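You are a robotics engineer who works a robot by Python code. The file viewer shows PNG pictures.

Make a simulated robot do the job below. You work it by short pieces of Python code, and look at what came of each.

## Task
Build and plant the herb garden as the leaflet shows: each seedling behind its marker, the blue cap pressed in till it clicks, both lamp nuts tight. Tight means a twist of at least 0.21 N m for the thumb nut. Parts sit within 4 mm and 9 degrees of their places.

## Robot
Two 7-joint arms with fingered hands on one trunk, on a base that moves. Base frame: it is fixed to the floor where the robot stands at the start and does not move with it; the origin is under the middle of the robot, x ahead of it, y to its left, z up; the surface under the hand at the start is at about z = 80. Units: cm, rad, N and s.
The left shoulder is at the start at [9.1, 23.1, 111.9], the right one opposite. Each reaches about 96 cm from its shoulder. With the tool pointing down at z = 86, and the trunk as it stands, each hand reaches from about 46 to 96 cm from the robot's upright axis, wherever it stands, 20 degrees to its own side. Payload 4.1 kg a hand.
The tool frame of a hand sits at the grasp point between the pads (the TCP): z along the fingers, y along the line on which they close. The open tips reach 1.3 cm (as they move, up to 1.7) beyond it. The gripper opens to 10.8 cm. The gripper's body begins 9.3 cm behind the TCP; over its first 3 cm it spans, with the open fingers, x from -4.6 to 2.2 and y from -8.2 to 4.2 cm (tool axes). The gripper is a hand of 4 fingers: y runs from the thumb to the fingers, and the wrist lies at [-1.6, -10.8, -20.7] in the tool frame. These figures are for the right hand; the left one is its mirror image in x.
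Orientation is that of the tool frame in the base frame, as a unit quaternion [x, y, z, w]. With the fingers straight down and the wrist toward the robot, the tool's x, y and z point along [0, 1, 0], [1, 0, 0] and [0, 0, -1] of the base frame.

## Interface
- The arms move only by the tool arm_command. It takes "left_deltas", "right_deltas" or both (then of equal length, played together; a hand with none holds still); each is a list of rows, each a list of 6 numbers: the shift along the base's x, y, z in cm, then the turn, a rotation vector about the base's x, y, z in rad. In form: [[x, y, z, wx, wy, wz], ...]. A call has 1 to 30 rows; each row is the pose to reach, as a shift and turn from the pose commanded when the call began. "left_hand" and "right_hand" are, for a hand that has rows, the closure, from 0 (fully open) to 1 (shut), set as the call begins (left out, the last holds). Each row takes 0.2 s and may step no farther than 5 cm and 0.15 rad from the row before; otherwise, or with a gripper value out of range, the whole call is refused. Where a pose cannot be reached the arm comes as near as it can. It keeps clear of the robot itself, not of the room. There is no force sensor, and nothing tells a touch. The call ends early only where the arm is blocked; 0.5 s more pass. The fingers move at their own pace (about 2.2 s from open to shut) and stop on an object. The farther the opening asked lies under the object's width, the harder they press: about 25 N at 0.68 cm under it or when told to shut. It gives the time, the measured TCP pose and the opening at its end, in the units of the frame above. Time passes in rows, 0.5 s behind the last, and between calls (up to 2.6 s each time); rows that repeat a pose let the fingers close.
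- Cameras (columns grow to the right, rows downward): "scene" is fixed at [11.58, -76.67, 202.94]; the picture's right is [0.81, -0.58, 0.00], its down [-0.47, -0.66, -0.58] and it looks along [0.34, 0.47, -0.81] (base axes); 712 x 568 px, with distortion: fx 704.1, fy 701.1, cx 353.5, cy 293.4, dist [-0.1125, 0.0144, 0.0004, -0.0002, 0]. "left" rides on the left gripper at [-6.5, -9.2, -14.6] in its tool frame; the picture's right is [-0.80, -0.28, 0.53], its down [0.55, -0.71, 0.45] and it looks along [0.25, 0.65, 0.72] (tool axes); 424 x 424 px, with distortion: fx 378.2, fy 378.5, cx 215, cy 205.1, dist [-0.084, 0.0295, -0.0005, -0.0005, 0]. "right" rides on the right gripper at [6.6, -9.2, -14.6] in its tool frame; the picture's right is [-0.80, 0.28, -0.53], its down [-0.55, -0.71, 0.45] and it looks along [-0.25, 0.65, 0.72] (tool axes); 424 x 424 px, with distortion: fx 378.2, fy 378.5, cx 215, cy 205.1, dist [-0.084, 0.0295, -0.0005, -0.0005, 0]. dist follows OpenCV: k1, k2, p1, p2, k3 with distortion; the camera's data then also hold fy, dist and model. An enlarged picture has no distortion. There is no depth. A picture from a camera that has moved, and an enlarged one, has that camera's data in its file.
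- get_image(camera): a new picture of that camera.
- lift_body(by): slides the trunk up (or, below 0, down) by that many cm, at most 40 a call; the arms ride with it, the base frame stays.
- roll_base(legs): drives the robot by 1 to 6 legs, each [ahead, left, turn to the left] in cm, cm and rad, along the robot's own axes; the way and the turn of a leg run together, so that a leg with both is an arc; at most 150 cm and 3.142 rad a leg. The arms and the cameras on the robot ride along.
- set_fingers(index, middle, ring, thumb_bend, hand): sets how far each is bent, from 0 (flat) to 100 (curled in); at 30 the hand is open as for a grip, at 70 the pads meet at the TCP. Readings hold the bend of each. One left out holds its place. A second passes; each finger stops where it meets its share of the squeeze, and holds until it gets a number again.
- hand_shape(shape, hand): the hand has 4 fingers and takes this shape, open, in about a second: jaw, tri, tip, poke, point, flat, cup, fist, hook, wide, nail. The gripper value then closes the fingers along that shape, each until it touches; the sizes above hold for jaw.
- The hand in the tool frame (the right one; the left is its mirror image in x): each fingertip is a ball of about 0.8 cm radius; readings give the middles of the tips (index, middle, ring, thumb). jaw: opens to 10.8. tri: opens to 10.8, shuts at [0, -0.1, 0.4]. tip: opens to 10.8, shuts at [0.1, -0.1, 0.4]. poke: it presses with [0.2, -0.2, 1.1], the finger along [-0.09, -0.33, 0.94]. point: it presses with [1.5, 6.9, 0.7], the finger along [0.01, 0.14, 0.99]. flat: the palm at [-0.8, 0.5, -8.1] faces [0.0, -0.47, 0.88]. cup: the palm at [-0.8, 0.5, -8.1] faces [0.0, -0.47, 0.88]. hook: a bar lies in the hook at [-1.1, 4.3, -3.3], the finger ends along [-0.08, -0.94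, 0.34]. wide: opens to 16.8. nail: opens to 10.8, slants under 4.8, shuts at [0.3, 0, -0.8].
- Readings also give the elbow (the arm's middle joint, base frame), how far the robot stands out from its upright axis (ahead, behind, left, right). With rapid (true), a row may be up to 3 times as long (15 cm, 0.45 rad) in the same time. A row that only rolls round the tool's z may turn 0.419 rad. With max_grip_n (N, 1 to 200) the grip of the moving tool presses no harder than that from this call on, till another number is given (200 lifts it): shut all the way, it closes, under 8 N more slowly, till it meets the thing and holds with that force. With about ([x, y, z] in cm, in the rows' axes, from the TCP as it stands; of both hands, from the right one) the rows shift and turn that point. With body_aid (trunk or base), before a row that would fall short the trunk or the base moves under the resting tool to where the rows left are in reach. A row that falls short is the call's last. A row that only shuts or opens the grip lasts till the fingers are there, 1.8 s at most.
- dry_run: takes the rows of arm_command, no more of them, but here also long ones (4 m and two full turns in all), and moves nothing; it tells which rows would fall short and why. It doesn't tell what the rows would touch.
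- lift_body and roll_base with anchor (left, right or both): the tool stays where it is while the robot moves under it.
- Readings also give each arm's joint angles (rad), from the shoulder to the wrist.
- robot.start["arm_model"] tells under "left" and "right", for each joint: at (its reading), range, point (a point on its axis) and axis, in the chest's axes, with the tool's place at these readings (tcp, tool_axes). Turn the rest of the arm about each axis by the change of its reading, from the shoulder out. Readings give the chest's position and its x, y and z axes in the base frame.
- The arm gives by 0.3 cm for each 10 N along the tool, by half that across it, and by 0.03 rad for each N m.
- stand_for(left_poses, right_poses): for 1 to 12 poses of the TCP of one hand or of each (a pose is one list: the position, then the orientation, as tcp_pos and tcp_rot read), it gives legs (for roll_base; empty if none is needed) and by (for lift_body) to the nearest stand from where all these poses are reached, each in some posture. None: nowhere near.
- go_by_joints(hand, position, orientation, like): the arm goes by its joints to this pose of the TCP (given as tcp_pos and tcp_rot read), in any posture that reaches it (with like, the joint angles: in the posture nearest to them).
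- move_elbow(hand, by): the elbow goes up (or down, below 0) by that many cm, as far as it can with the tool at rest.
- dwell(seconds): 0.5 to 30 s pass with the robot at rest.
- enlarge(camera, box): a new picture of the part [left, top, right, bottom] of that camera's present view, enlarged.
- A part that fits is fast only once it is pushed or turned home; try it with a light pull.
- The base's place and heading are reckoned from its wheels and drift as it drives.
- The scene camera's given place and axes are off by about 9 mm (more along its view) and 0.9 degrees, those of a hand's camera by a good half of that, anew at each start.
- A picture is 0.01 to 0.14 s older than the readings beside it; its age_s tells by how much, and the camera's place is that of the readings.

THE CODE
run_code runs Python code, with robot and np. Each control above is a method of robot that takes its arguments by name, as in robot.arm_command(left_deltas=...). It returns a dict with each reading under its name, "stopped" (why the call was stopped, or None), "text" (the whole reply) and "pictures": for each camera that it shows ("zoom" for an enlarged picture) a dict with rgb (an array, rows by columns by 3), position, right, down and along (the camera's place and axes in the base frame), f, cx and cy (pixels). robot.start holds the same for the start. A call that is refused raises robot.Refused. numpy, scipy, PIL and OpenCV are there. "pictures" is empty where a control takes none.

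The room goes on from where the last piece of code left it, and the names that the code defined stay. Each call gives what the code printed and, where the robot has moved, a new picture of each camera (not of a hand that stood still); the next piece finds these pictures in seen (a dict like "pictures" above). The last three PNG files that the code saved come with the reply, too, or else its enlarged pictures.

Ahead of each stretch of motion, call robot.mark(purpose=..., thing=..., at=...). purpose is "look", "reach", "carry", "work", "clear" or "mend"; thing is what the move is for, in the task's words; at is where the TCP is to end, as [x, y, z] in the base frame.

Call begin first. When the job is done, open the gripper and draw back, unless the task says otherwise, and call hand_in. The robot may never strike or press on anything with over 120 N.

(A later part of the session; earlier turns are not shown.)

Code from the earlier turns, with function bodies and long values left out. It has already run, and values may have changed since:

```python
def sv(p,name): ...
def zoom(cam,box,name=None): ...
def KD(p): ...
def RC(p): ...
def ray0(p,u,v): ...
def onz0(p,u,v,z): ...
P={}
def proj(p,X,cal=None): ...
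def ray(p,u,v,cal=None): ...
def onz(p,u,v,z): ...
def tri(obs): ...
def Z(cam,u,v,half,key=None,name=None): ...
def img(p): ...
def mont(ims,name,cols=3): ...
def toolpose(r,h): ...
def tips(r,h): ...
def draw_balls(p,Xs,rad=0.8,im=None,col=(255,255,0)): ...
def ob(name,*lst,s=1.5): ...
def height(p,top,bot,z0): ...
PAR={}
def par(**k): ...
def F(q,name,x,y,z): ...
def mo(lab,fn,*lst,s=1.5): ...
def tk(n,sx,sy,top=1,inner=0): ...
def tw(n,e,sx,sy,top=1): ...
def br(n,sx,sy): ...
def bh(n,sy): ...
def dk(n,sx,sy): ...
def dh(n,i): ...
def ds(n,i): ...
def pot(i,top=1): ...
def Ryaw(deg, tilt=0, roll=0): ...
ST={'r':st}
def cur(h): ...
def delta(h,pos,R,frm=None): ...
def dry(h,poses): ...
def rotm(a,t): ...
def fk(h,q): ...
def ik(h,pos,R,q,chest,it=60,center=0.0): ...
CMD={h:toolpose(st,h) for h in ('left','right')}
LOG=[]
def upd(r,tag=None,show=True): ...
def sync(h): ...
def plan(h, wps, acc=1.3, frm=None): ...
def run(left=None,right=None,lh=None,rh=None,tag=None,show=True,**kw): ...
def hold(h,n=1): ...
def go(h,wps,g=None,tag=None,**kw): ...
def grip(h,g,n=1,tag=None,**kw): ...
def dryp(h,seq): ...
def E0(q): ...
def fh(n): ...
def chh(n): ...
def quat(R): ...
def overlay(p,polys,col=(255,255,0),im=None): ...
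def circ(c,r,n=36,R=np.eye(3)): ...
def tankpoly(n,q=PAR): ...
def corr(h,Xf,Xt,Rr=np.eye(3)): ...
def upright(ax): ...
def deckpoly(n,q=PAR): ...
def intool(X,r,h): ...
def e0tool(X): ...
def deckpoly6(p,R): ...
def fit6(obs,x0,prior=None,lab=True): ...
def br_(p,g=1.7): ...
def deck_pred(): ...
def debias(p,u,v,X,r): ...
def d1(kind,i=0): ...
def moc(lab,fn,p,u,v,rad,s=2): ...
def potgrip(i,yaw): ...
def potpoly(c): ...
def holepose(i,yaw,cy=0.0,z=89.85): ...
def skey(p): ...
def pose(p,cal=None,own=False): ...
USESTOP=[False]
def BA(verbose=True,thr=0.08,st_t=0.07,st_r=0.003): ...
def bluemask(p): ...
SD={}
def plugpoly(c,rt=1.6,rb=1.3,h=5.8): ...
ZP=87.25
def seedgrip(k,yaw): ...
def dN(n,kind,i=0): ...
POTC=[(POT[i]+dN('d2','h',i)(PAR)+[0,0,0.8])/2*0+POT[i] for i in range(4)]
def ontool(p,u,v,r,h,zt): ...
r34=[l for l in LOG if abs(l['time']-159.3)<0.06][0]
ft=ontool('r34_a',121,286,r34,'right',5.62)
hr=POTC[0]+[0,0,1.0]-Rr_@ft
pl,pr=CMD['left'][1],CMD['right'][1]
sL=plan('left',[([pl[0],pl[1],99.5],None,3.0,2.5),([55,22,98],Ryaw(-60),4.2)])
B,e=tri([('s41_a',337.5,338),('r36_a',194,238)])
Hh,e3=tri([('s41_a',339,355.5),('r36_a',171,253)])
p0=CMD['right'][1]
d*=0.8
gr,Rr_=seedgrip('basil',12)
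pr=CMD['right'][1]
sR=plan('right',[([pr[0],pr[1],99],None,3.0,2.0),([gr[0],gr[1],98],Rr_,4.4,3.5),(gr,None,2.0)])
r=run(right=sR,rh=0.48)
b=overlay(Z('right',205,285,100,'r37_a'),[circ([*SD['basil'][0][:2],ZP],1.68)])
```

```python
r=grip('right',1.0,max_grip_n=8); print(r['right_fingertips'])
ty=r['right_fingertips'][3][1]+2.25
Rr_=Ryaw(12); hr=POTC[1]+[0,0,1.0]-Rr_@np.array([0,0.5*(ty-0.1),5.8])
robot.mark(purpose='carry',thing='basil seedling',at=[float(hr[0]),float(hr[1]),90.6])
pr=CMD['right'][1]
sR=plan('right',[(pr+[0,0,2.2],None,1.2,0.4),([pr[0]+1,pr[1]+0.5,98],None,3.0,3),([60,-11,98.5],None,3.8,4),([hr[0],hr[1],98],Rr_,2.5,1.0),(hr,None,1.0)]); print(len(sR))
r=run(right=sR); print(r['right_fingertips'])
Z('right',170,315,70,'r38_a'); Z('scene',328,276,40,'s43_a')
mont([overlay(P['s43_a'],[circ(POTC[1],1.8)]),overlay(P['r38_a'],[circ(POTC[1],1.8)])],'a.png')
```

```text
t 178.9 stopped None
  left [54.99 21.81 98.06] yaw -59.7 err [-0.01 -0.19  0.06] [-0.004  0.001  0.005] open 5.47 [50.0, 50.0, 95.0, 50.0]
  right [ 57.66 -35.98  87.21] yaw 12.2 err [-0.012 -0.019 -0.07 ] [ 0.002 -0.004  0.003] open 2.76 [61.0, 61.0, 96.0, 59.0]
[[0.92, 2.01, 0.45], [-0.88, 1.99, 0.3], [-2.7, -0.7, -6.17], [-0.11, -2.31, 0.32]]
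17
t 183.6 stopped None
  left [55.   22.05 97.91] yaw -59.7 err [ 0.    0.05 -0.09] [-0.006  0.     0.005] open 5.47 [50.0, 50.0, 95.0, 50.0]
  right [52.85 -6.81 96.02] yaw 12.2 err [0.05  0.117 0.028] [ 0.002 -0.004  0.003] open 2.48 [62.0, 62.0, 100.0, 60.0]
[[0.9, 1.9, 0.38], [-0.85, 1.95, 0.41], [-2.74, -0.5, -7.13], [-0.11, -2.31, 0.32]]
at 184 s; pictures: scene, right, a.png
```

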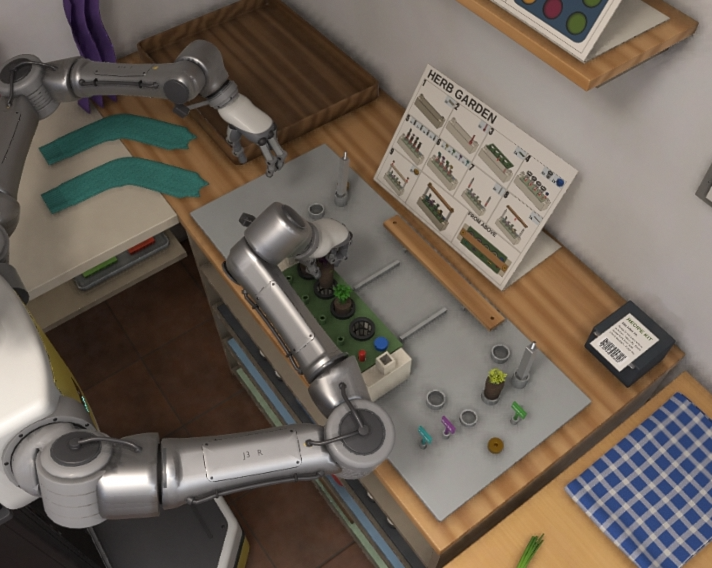

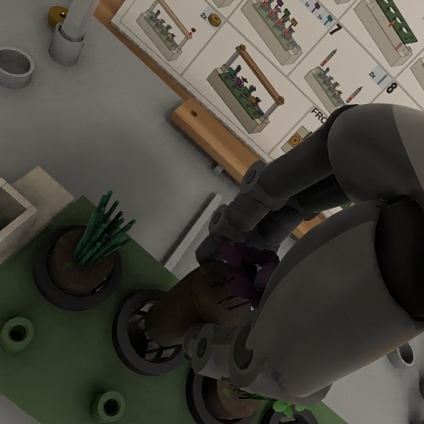

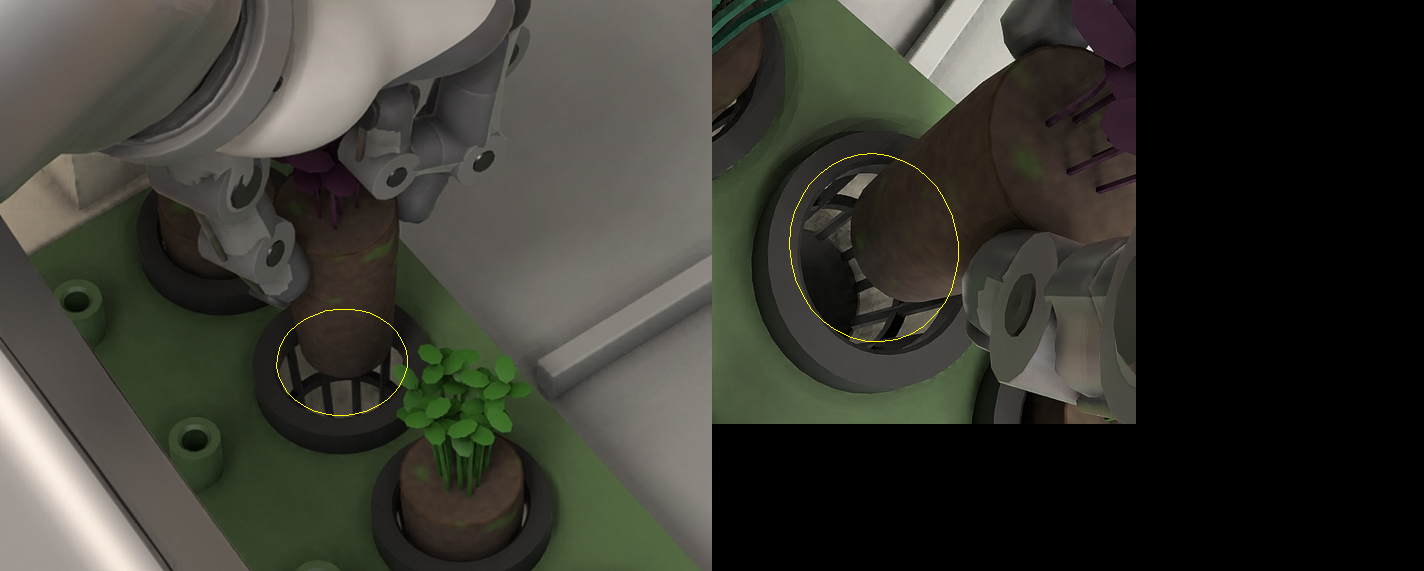

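```python
B,e=tri([('s43_a',344,341),('r38_a',200,235)]); Hh,e3=tri([('s43_a',342.5,362.5),('r38_a',170,255)]); print(B-Hh,e,e3)
d=-(B-Hh); d[2]=0
if np.linalg.norm(d)>0.4: raise Exception('check')
p0=CMD['right'][1]; d*=0.8
r=go('right',[(p0+d+[0,0,-0.7],None,0.8,0.2),([p0[0]+d[0],p0[1]+d[1],90.6],None,1.0)]); print(r['right_fingertips'])
Z('scene',328,286,40,'s44_a','a.png')
```

```text
[ 0.146 -0.024  1.017] [0.019, 0.019] [0.055, 0.055]
t 185.3 stopped None
  left [54.99 22.05 97.91] yaw -59.7 err [-0.01  0.05 -0.09] [-0.006  0.     0.005] open 5.47 [50.0, 50.0, 95.0, 50.0]
  right [52.7  -6.96 90.64] yaw 12.2 err [ 0.016 -0.053  0.04 ] [ 0.    -0.003  0.003] open 2.62 [62.0, 61.0, 100.0, 59.0]
[[0.9, 1.9, 0.38], [-0.85, 1.95, 0.41], [-2.74, -0.5, -7.13], [-0.11, -2.31, 0.32]]
at 185 s; pictures: scene, right, a.png
```

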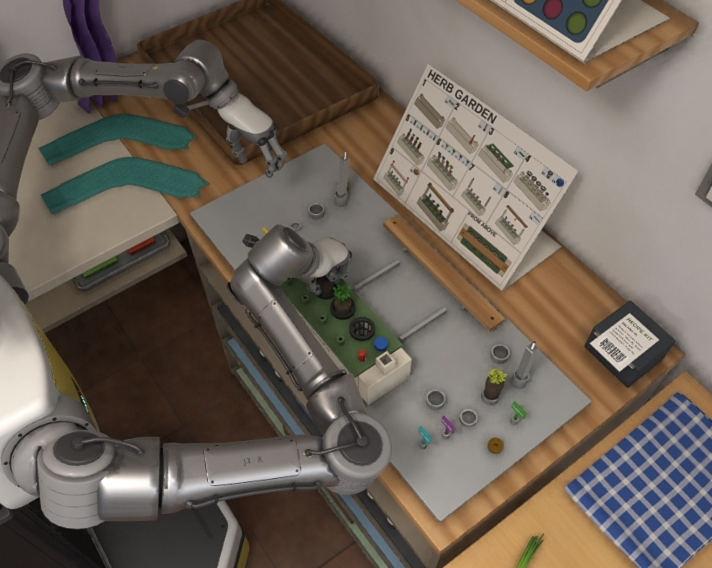

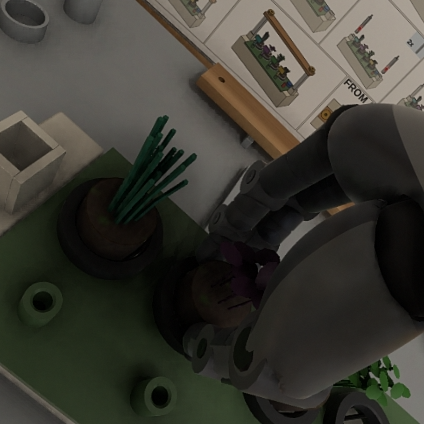

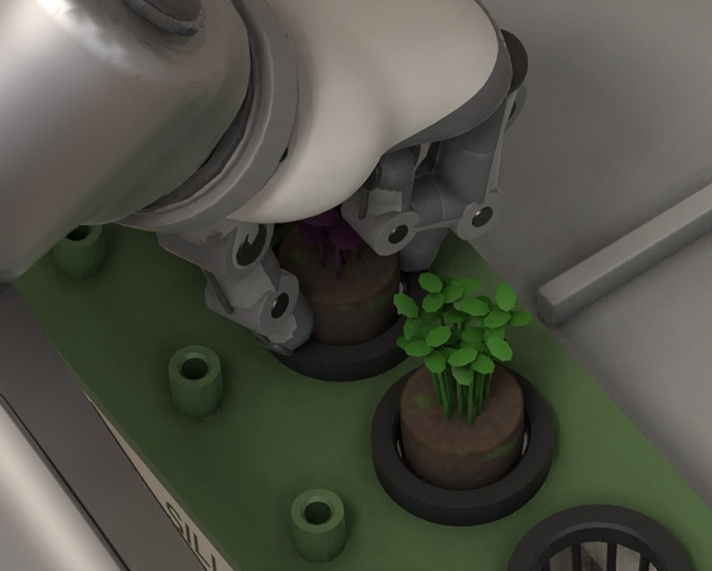

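```python
r=ST['r']; Rg,tg=cur('right')
def onx(p,u,v,r,h,xt):
    R,t=toolpose(r,h); C,d=ray(P[p],u,v); C=R.T@(C-t); d=R.T@d; return C+d*(xt-C[0])/d[0]
print('ring PIP',onx('s44_a',481,216,r,'right',-3.65),'ring DIP',onx('s44_a',398,234,r,'right',-3.6),'mid PIP',onx('s44_a',514,103,r,'right',-2.0))
USESTOP[0]=True
# marker model: plate MW x MH x MT, top centre at origin, x = thickness (front is -x), y = width
MW,MH,MT=3.2,1.8,0.5
def ML(sx,sy,b=0): return (sx*MT/2,sy*MW/2,-b*MH)
MK={}
MK['cress']=fit6([('s42_c',292,205,ML(-1,1)),('s42_c',312,194,ML(1,1)),('s42_c',408,302,ML(1,-1)),('s42_c',388,314,ML(-1,-1)),('s42_c',396,380,ML(-1,-1,1)),('l36_a',148,74,ML(1,-1)),('l36_a',183,72,ML(-1,-1)),('l36_a',156,270,ML(1,1)),('l36_a',192,268,ML(-1,1)),('l36_a',222,324,ML(-1,1,1))],[51.2,13.3,87.1,0,0,0],prior=[5,5,5,.02,.02,.2])
MK['chives']=fit6([('r21_a',195,37,ML(-1,1)),('r21_a',221,30,ML(1,1)),('r21_a',368,243,ML(1,-1)),('r21_a',140,128,ML(-1,1,1)),('r21_a',277,330,ML(-1,-1,1)),('s_float',16,313,ML(1,1)),('s_float',87,391,ML(1,-1)),('s_float',69,424,ML(-1,-1,1)),('r1_c',66,93,ML(1,1)),('r1_c',181,155,ML(1,-1)),('r1_c',36,133,ML(-1,1,1)),('r1_c',148,194,ML(-1,-1,1))],[50.2,-41.7,87.1,0,0,0],prior=[5,5,5,.02,.02,.2])
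MK['basil']=fit6([('r21_b',208,49,ML(-1,1)),('r21_b',231,44,ML(1,1)),('r21_b',370,243,ML(1,-1)),('r21_b',136,136,ML(-1,1,1)),('r21_b',270,327,ML(-1,-1,1)),('s_float',152,256,ML(1,1)),('s_float',223,331,ML(1,-1)),('s_float',204,366,ML(-1,-1,1)),('l26_f',217,211,ML(1,1)),('l26_f',253,213,ML(-1,1)),('l26_f',335,43,ML(-1,-1)),('l26_f',274,305,ML(-1,1,1))],[54.7,-42.6,87.1,0,0,0],prior=[5,5,5,.02,.02,.2])
MK['parsley']=fit6([('s_FR',115,285,ML(1,1)),('s_FR',187,358,ML(1,-1)),('s_FR',167,393,ML(-1,-1,1)),('s_FR',95,319,ML(-1,1,1)),('r8_c',175,217,ML(1,1)),('r8_c',279,289,ML(1,-1)),('r8_c',130,268,ML(-1,1,1)),('r8_c',236,340,ML(-1,-1,1)),('l26_e',225,49,ML(1,1)),('l26_e',265,109,ML(-1,1,1))],[66.3,-47.5,87.1,0,0,0],prior=[5,5,5,.02,.02,.2])
USESTOP[0]=False
```

```text
ring PIP [-3.65   1.869 -3.552] ring DIP [-3.6   -1.145 -5.755] mid PIP [-2.     4.922 -4.088]
pos [51.103 13.32  87.116] rot deg [0.466 0.025 2.393] sd [0.018 0.017 0.027] [0.764 0.824 0.601] res [-0.11  0.04 -0.05  0.01 -0.01  0.04 -0.07  0.06 -0.03  0.01 -0.09  0.01 -0.07 -0.04 -0.06  0.04 -0.03  0.01 -0.04 -0.05]
pos [ 50.297 -41.746  87.151] rot deg [-0.398 -0.248  1.597] sd [0.03  0.018 0.044] [0.692 0.769 0.631] res [-0.08  0.03  0.01  0.01  0.01  0.02 -0.02 -0.05 -0.   -0.01  0.08 -0.08  0.   -0.03  0.03 -0.01 -0.    0.    0.01  0.04 -0.02  0.03  0.01  0.02]
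pos [ 54.846 -42.613  87.122] rot deg [0.318 0.098 2.047] sd [0.021 0.015 0.025] [0.63  0.78  0.637] res [-0.08  0.05 -0.05  0.01 -0.01  0.04 -0.02 -0.05 -0.01 -0.    0.06 -0.1   0.03 -0.    0.03 -0.05 -0.01  0.04 -0.02 -0.    0.05 -0.05  0.02 -0.05]
pos [ 66.988 -47.772  87.098] rot deg [-0.097 -1.054  1.804] sd [0.033 0.018 0.037] [0.695 0.915 0.777] res [ 0.02 -0.03  0.05  0.04 -0.01 -0.02 -0.01 -0.04 -0.07  0.   -0.01  0.03  0.03  0.03 -0.01 -0.02 -0.03  0.04  0.03 -0.13]
at 185 s; pictures: none, as the robot has not moved
```

```python
r=grip('right',0.5,max_grip_n=200,show=False)
gr,Rr_=seedgrip('cress',55); gr[2]+=0.08
robot.mark(purpose='reach',thing='cress seedling',at=[float(x) for x in gr])
pr=CMD['right'][1]
sR=plan('right',[([pr[0],pr[1],99],None,3.0,2.0),([gr[0]-0.5,gr[1]+0.3,98.5],Rr_,4.4,3.0),(gr,None,2.0)]); print(len(sR)); dryp('right',sR)
r=run(right=sR,rh=0.5)
b=overlay(Z('right',205,285,100,'r39_a'),[circ([*SD['cress'][0][:2],ZP],1.68)])
mont([Z('scene',505,365,48,'s45_a'),draw_balls(P['r39_a'],tips(r,'right')[[0,1,3]],0.72,im=b,col=(255,0,255))],'a.png')
```

```text
18
every row is in reach
t 191.7 stopped None
  left [55.   21.97 97.94] yaw -59.7 err [ 0.   -0.03 -0.06] [-0.004  0.001  0.005] open 5.47 [50.0, 50.0, 95.0, 50.0]
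  right [ 66.82 -41.08  87.22] yaw 55.1 err [-0.009  0.097 -0.06 ] [ 0.001 -0.004  0.002] open 5.41 [50.0, 50.0, 95.0, 50.0]
at 192 s; pictures: scene, right, a.png
```

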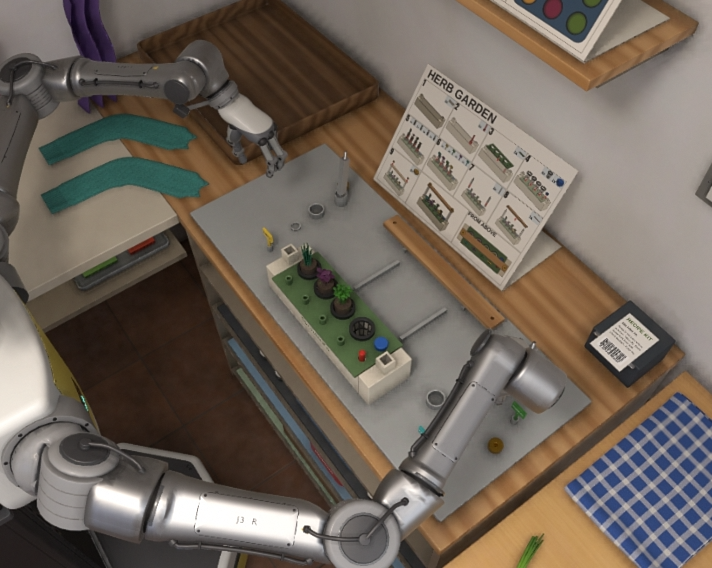

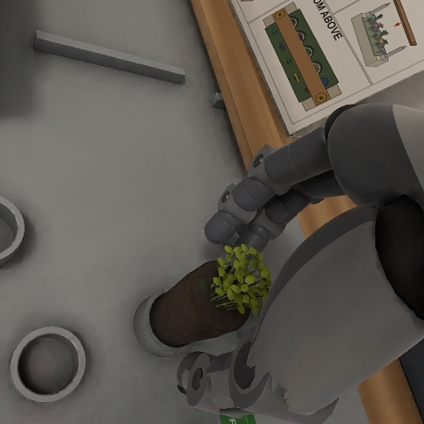

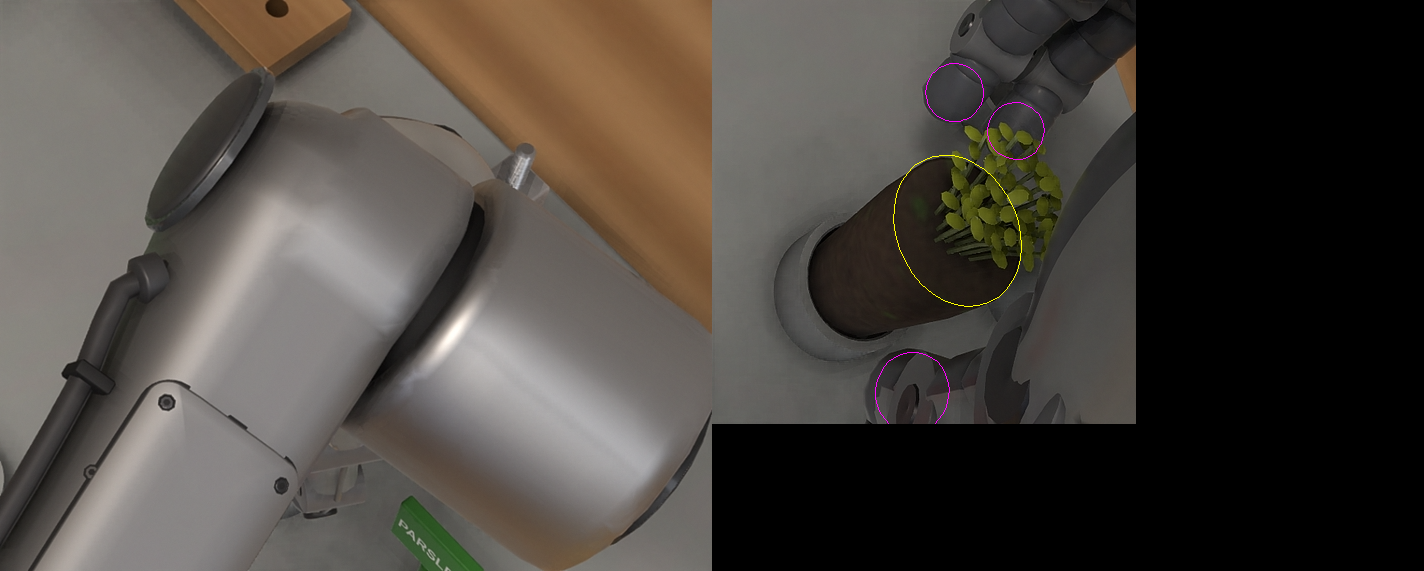

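```python
r=grip('right',1.0,max_grip_n=8); print(r['right_fingertips'])
ty=r['right_fingertips'][3][1]+2.25
Rr_=Ryaw(15); hr=POTC[3]+[0,0,1.0]-Rr_@np.array([0,0.5*(ty-0.1),5.8])-[0.05,0,0]
robot.mark(purpose='carry',thing='cress seedling',at=[float(hr[0]),float(hr[1]),90.6])
pr=CMD['right'][1]
sR=plan('right',[(pr+[0,0,2.2],None,1.2,0.4),([pr[0]-1,pr[1]+1,98],None,3.0,3),([57,-22,98.5],Ryaw(22),3.8,3),([hr[0],hr[1],98],Rr_,2.5,1.0),(hr,None,1.0)]); print(len(sR))
r=run(right=sR); print(r['right_fingertips'])
Z('right',170,315,70,'r40_a'); Z('scene',364,316,40,'s46_a')
mont([overlay(P['s46_a'],[circ(POTC[3],1.8)]),overlay(P['r40_a'],[circ(POTC[3],1.8)])],'a.png')
```

```text
t 193.6 stopped None
  left [55.   21.97 97.94] yaw -59.7 err [ 0.   -0.03 -0.06] [-0.004  0.001  0.005] open 5.47 [50.0, 50.0, 95.0, 50.0]
  right [ 66.81 -41.1   87.23] yaw 55.1 err [-0.019  0.077 -0.05 ] [ 0.001 -0.004  0.002] open 2.61 [62.0, 61.0, 98.0, 59.0]
[[0.79, 1.91, 0.44], [-0.89, 2.04, 0.34], [-2.65, -0.75, -6.4], [-0.15, -2.35, 0.18]]
15
t 197.8 stopped None
  left [55.   22.02 97.93] yaw -59.7 err [ 0.    0.02 -0.07] [-0.006  0.     0.005] open 5.47 [50.0, 50.0, 95.0, 50.0]
  right [ 52.88 -18.66  96.02] yaw 15.3 err [-0.219  0.044  0.028] [0.    0.    0.005] open 2.47 [62.0, 61.0, 100.0, 60.0]
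[[0.9, 1.77, 0.38], [-1.02, 2.03, 0.39], [-2.69, -0.48, -7.1], [-0.07, -2.33, 0.27]]
at 198 s; pictures: scene, right, a.png
```

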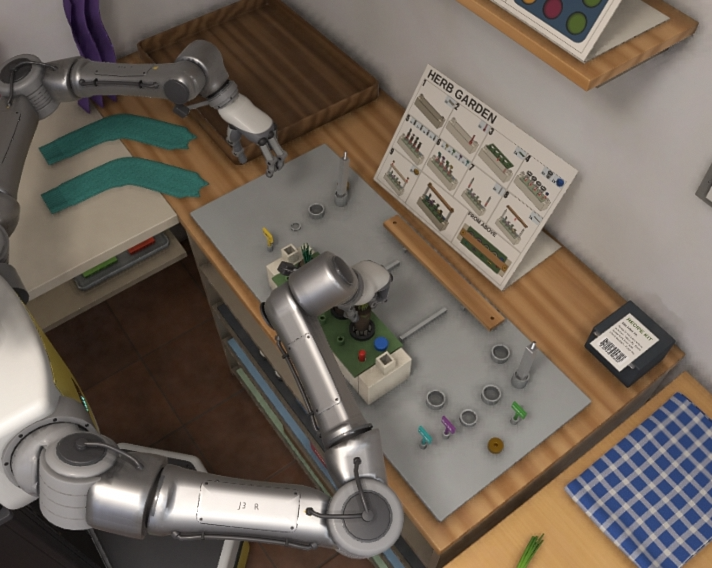

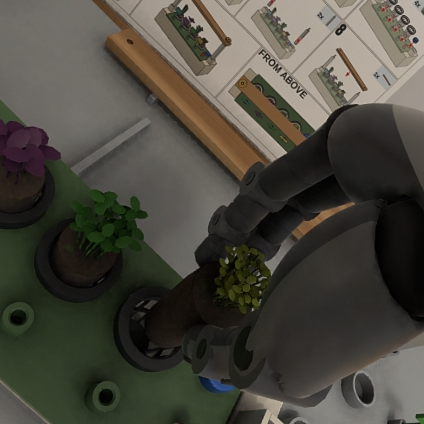

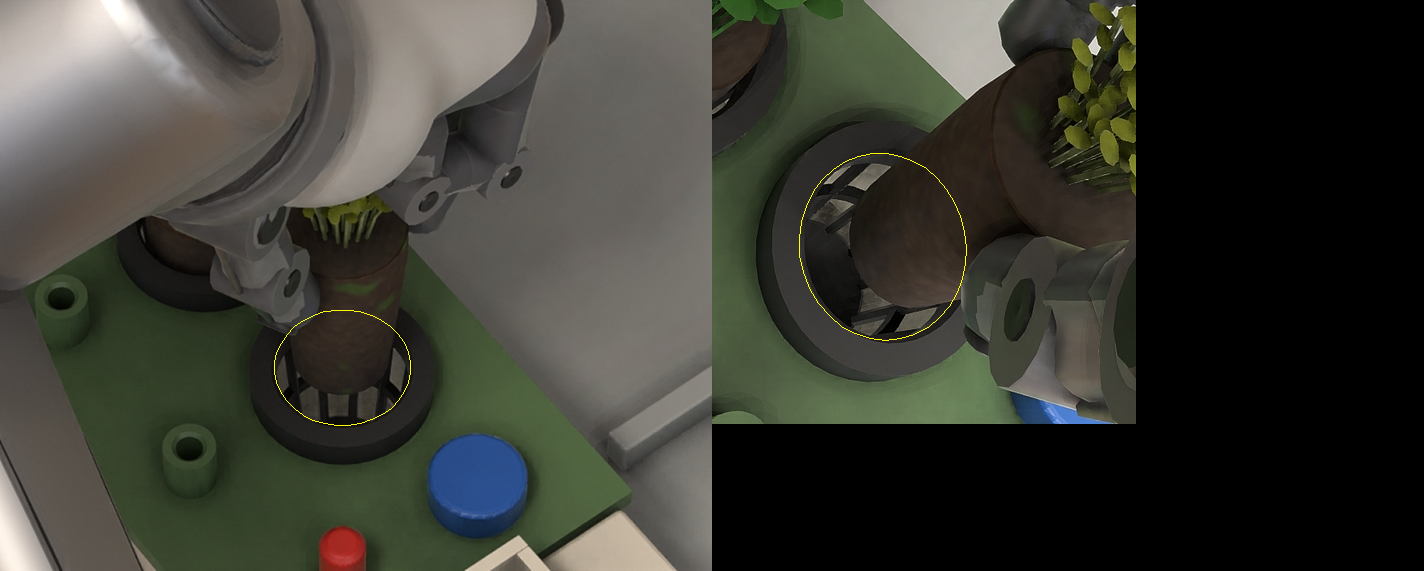

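```python
B,e=tri([('s46_a',342,353),('r40_a',199,241)]); Hh,e3=tri([('s46_a',342.5,367.5),('r40_a',173,245)]); print(B-Hh,e,e3)
d=-(B-Hh); d[2]=0
if np.linalg.norm(d)>0.4: raise Exception('check')
p0=CMD['right'][1]; d*=0.5
r=go('right',[(p0+d+[0,0,-0.7],None,0.8,0.2),([p0[0]+d[0],p0[1]+d[1],90.6],None,1.0)]); print(r['right_fingertips'])
Z('scene',364,316,40,'s47_a','a.png')
```

```text
[-0.092 -0.143  1.029] [0.013, 0.013] [0.017, 0.017]
t 199.5 stopped None
  left [54.93 21.95 97.91] yaw -59.7 err [-0.07 -0.05 -0.09] [-0.006  0.     0.005] open 5.47 [50.0, 50.0, 95.0, 50.0]
  right [ 53.08 -18.59  90.65] yaw 15.2 err [-0.065  0.042  0.05 ] [-0.    -0.01   0.004] open 2.49 [62.0, 61.0, 100.0, 59.0]
[[0.99, 1.85, 0.44], [-1.02, 2.03, 0.39], [-2.69, -0.48, -7.1], [-0.07, -2.33, 0.27]]
at 200 s; pictures: scene, right, a.png
```

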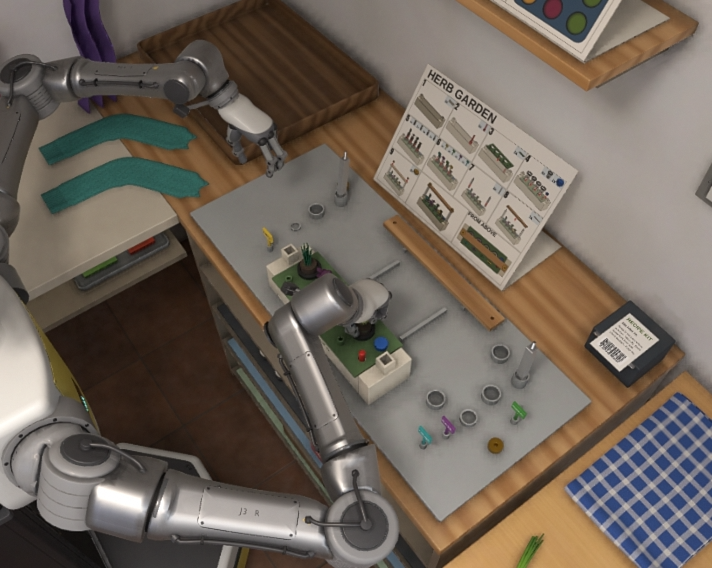

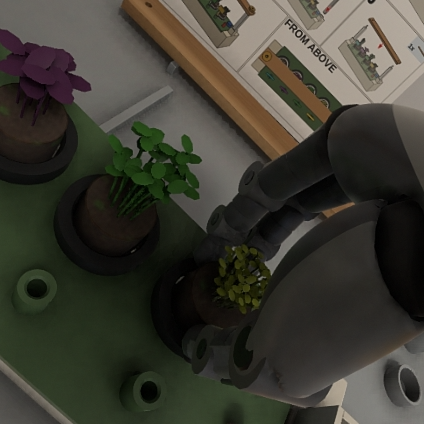

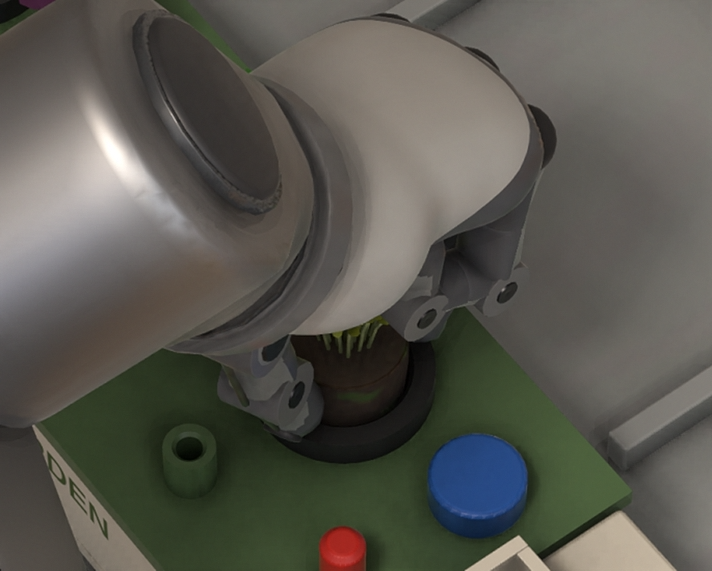

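```python
Z('right',150,388,36,'r41_a');Z('right',40,290,36,'r41_b')
r=grip('right',0.5,max_grip_n=200,show=False)
def markgrip(k):
    c,Rm=MK[k]; yaw=np.degrees(np.arctan2(Rm[1,0],Rm[0,0])); R=Ryaw(yaw); return c+[0,0,-0.3]+0.08*R[:,1],R
gl,Rl=markgrip('cress'); gr,Rr_=markgrip('chives')
robot.mark(purpose='reach',thing='markers',at=[float(x) for x in gr])
pr=CMD['right'][1]
sR=plan('right',[([pr[0],pr[1],98.5],None,3.0,2.5),([gr[0]+0.5,gr[1],97],Rr_,4.2,3.0),(gr+[0,0,4],None,2.0)])
sL=plan('left',[(gl+[0.5,1,8],Rl,3.2,2),(gl+[0,0,4],None,2.0)]); print(len(sL),len(sR))
r=run(left=sL,right=sR)
def markpoly(c,R):
    T=lambda *a:c+R@ML(*a)
    return [[T(-1,1),T(1,1),T(1,-1),T(-1,-1),T(-1,1),T(-1,1,1),T(-1,-1,1),T(-1,-1)]]
a=overlay(Z('left',270,320,70,'l42_a'),markpoly(*MK['cress'])); b=overlay(Z('right',170,320,70,'r42_a'),markpoly(*MK['chives']))
mont([a,b],'a.png'); Z('scene',335,305,62,'s48_a','b.png')
```

```text
14 12
t 204.9 stopped None
  left [51.15 13.27 90.95] yaw 2.4 err [-0.033 -0.053  0.134] [0.001 0.004 0.001] open 5.47 [50.0, 50.0, 95.0, 50.0]
  right [ 50.33 -41.85  90.74] yaw 1.5 err [-0.047 -0.106 -0.111] [-0.006 -0.006 -0.002] open 5.42 [50.0, 50.0, 95.0, 51.0]
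at 205 s; pictures: scene, right, left, a.png, b.png
```

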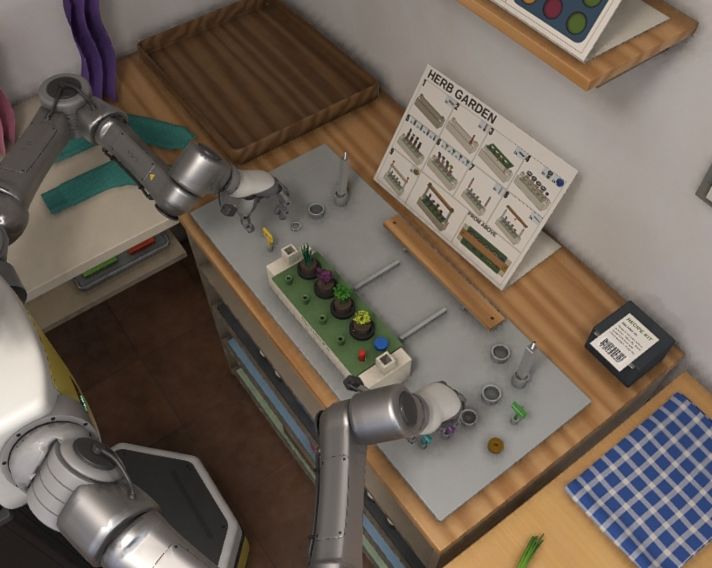

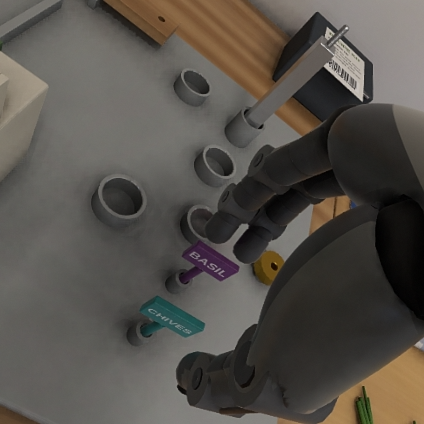

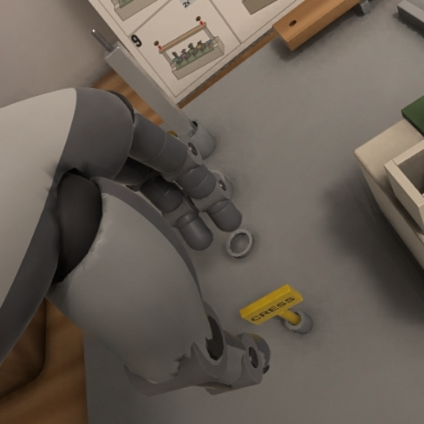

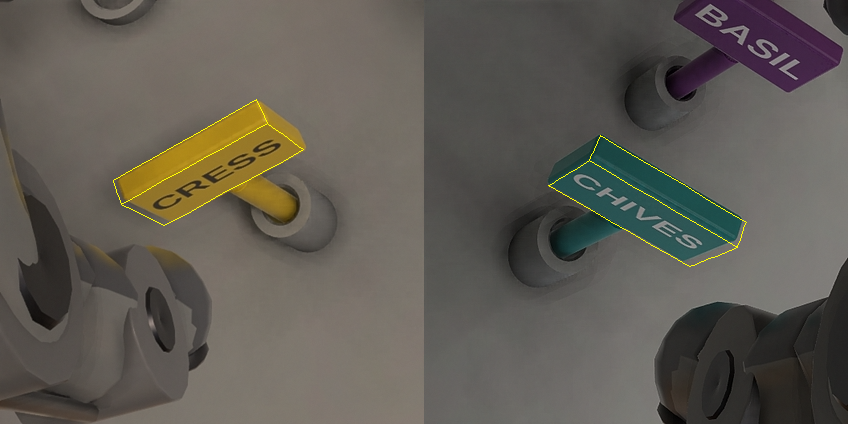

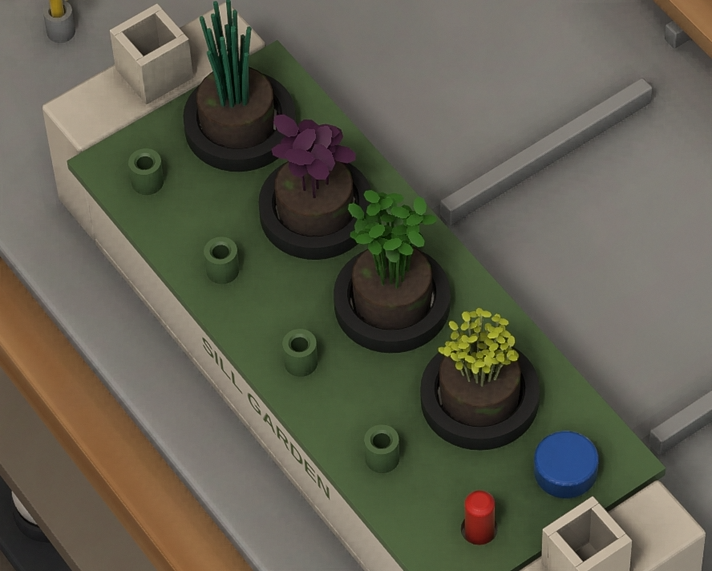

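```python
Z('left',112,52,36,'l42_b');Z('left',180,125,42,'l42_c');Z('right',330,45,36,'r42_b');Z('right',258,112,40,'r42_c')
sL=plan('left',[(gl+[0,0,2.0],None,1.0,0.2),(gl+[0,0,-0.05],None,1.0)]); sR=plan('right',[(gr+[0,0,2.0],None,1.0,0.2),(gr+[0,0.03,0.05],None,1.0)])
r=run(left=sL,right=sR,lh=0.8,rh=0.8); print(r['left_fingertips'],r['right_fingertips'])
r=run(left=hold('left'),right=hold('right'),lh=1,rh=1,max_grip_n=8); print(r['left_fingertips'],r['right_fingertips'])
a=overlay(Z('left',250,300,60,'l43_a'),markpoly(*MK['cress'])); b=overlay(Z('right',190,300,60,'r43_a'),markpoly(*MK['chives']))
mont([a,b],'a.png'); mont([P['l42_b'],P['l42_c'],P['r42_b'],P['r42_c'],P['r41_a'],P['r41_b']],'b.png')
rMk=r
```

```text
t 206.4 stopped None
  left [51.26 13.21 86.78] yaw 2.4 err [ 0.077 -0.113  0.014] [0.001 0.004 0.001] open 2.28 [63.0, 63.0, 96.0, 61.0]
  right [ 50.3  -41.7   86.87] yaw 1.5 err [-0.077  0.014 -0.031] [-0.007 -0.004 -0.002] open 2.26 [69.0, 69.0, 96.0, 63.0]
[[-0.85, 1.81, 0.44], [0.86, 1.73, 0.33], [2.69, -0.81, -6.05], [0.04, -1.69, 0.2]] [[0.78, 1.27, 0.22], [-0.96, 1.2, 0.09], [-2.68, -0.75, -6.17], [0.13, -0.78, -0.07]]
t 207.7 stopped None
  left [51.28 13.21 86.8 ] yaw 2.4 err [ 0.097 -0.113  0.034] [0.001 0.004 0.001] open 0.0 [67.0, 70.0, 96.0, 69.0]
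  right [ 50.37 -41.7   86.79] yaw 1.5 err [-0.007  0.014 -0.111] [-0.007 -0.004 -0.002] open 0.0 [68.0, 69.0, 96.0, 70.0]
[[-0.92, 0.39, 0.51], [0.85, 0.83, 0.36], [2.73, -0.74, -6.18], [-0.12, -1.09, 0.43]] [[1.0, 0.66, 0.52], [-0.9, 0.98, 0.42], [-2.77, -0.85, -6.2], [0.13, -0.91, 0.43]]
at 208 s; pictures: scene, right, left, a.png, b.png
```

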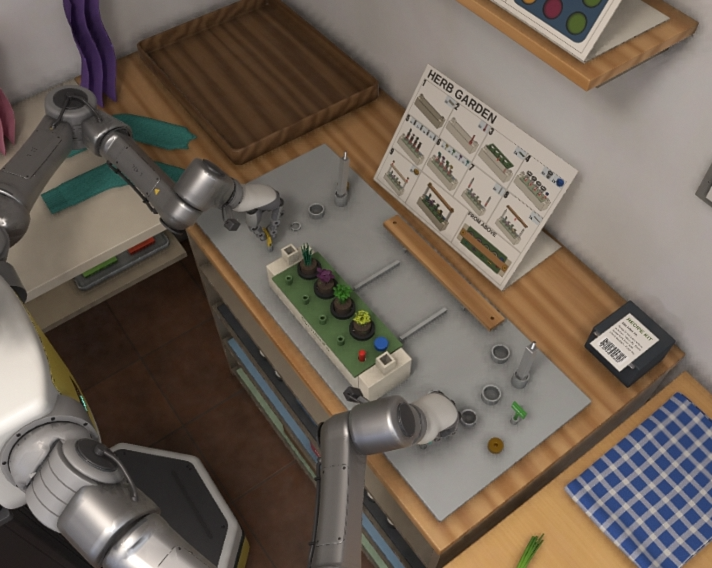

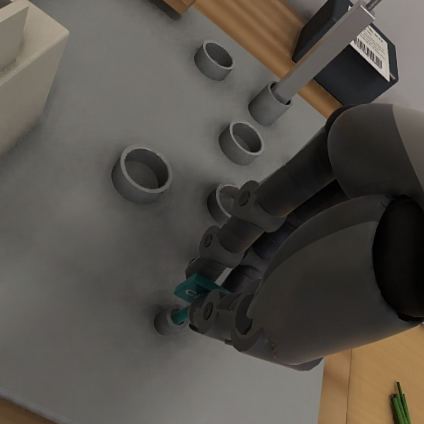

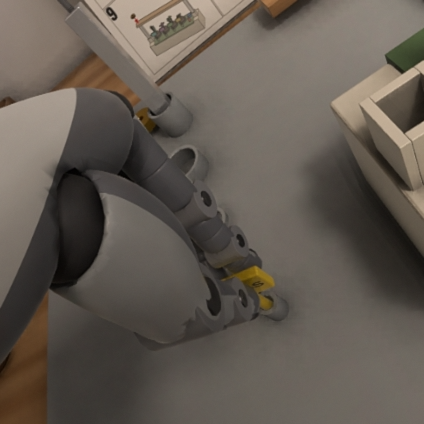

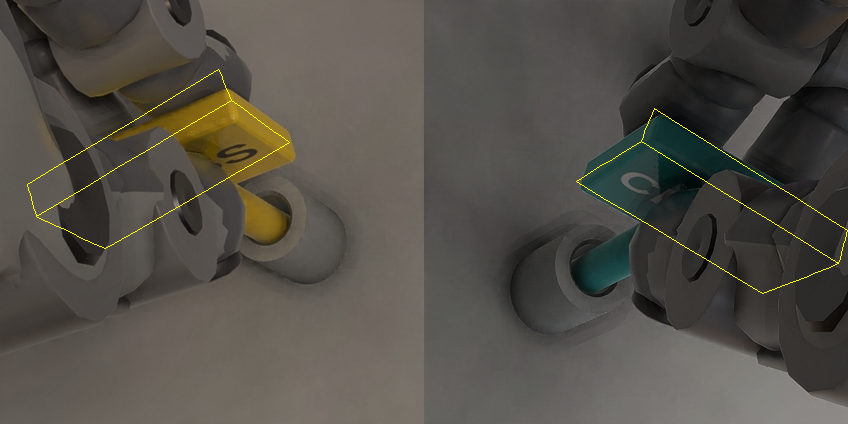

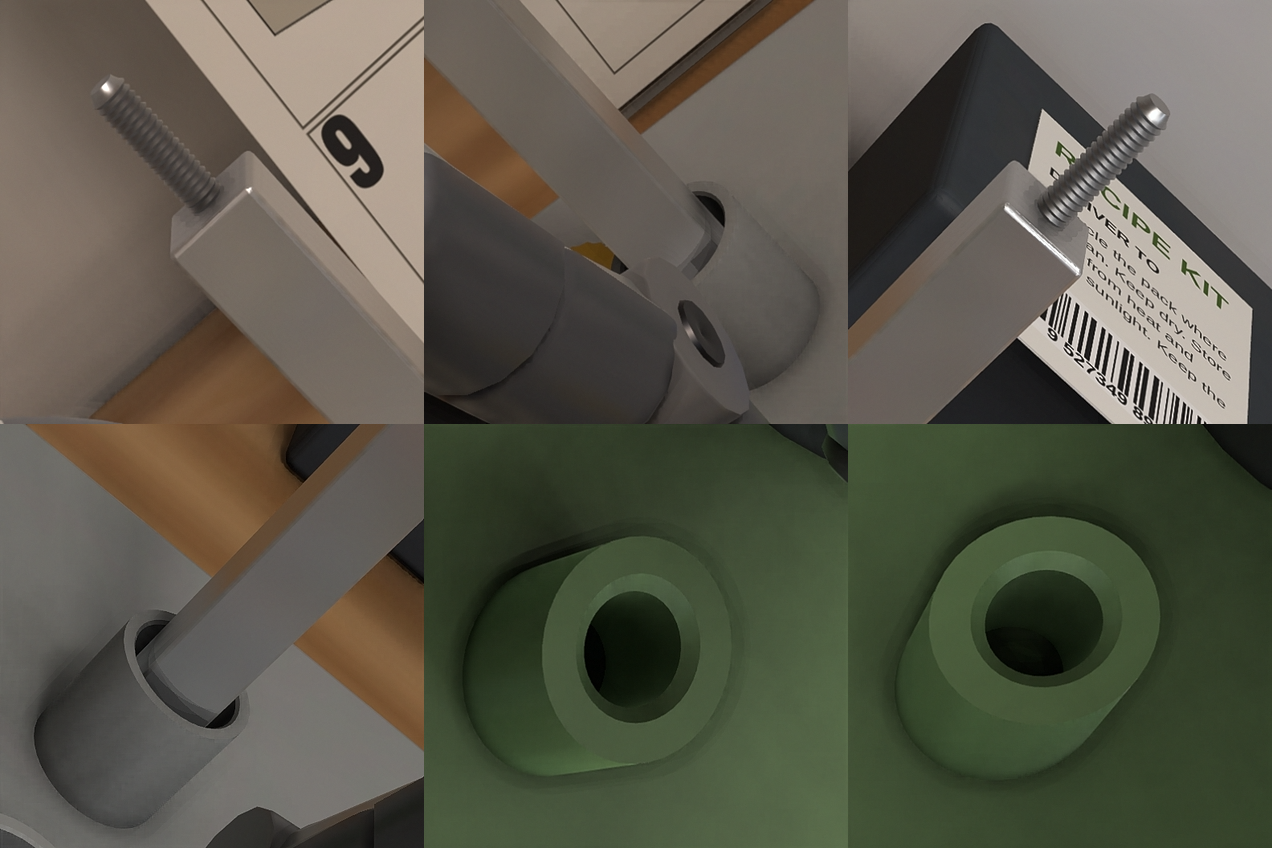

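```python
mo('s',dN('d2','s',3),('r41_a',213,226),s=2);mo('s',dN('d2','s',2),('r41_b',197,195),s=2)
BA(verbose=False,thr=0.2); zm=PAR['zm']
SK=[dN('d2','s',i)(PAR) for i in range(4)]; print(SK)
Rl=Ryaw(2); hl=SK[3]+[0.2,0,6.3]
robot.mark(purpose='carry',thing='cress marker',at=[float(hl[0]),float(hl[1]),94.0])
pl=CMD['left'][1]
sL=plan('left',[(pl+[0,0,2.2],None,1.0,0.4),([pl[0]-0.8,pl[1]-0.5,99],None,3.0,3),([47.6,0,99],None,3.8,3),([hl[0],hl[1],99],Rl,3.8,1.5),(hl,None,1.2)]); print(len(sL))
r=run(left=sL); print(r['left_fingertips'])
Z('left',268,305,56,'l44_a'); Z('scene',338,318,30,'s49_a')
mont([P['s49_a'],P['l44_a']],'a.png')
```

```text
cost 71.5 503
scene [0.506 0.21  2.04 ] [-0.708 -0.873 -0.197] sd [0.214 0.209 0.166] [0.088 0.093 0.072]
left [-0.476  0.141  0.263] [-0.171 -0.611 -0.503] sd [0.052 0.051 0.082] [0.111 0.114 0.102]
right [-0.038 -0.361  0.846] [ 0.189 -0.111 -0.292] sd [0.057 0.053 0.082] [0.12  0.128 0.102]
known l0_fing2 [ 95 333] [-0.21 -0.03]
[array([47.642, -1.367, 89.884]), array([47.805, -7.171, 89.884]), array([ 47.968, -12.975,  89.884]), array([ 48.132, -18.779,  89.884])]
17
t 211.6 stopped None
  left [ 48.39 -18.9   96.2 ] yaw 2.1 err [ 0.058 -0.121  0.016] [0.004 0.004 0.002] open 0.0 [67.0, 70.0, 100.0, 69.0]
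  right [ 50.36 -41.74  86.8 ] yaw 1.6 err [-0.017 -0.026 -0.101] [-0.004 -0.007  0.   ] open 0.0 [69.0, 70.0, 100.0, 70.0]
[[-0.92, 0.39, 0.51], [1.0, 0.85, 0.47], [2.77, -0.48, -7.01], [-0.06, -1.1, 0.28]]
at 212 s; pictures: scene, left, a.png
```

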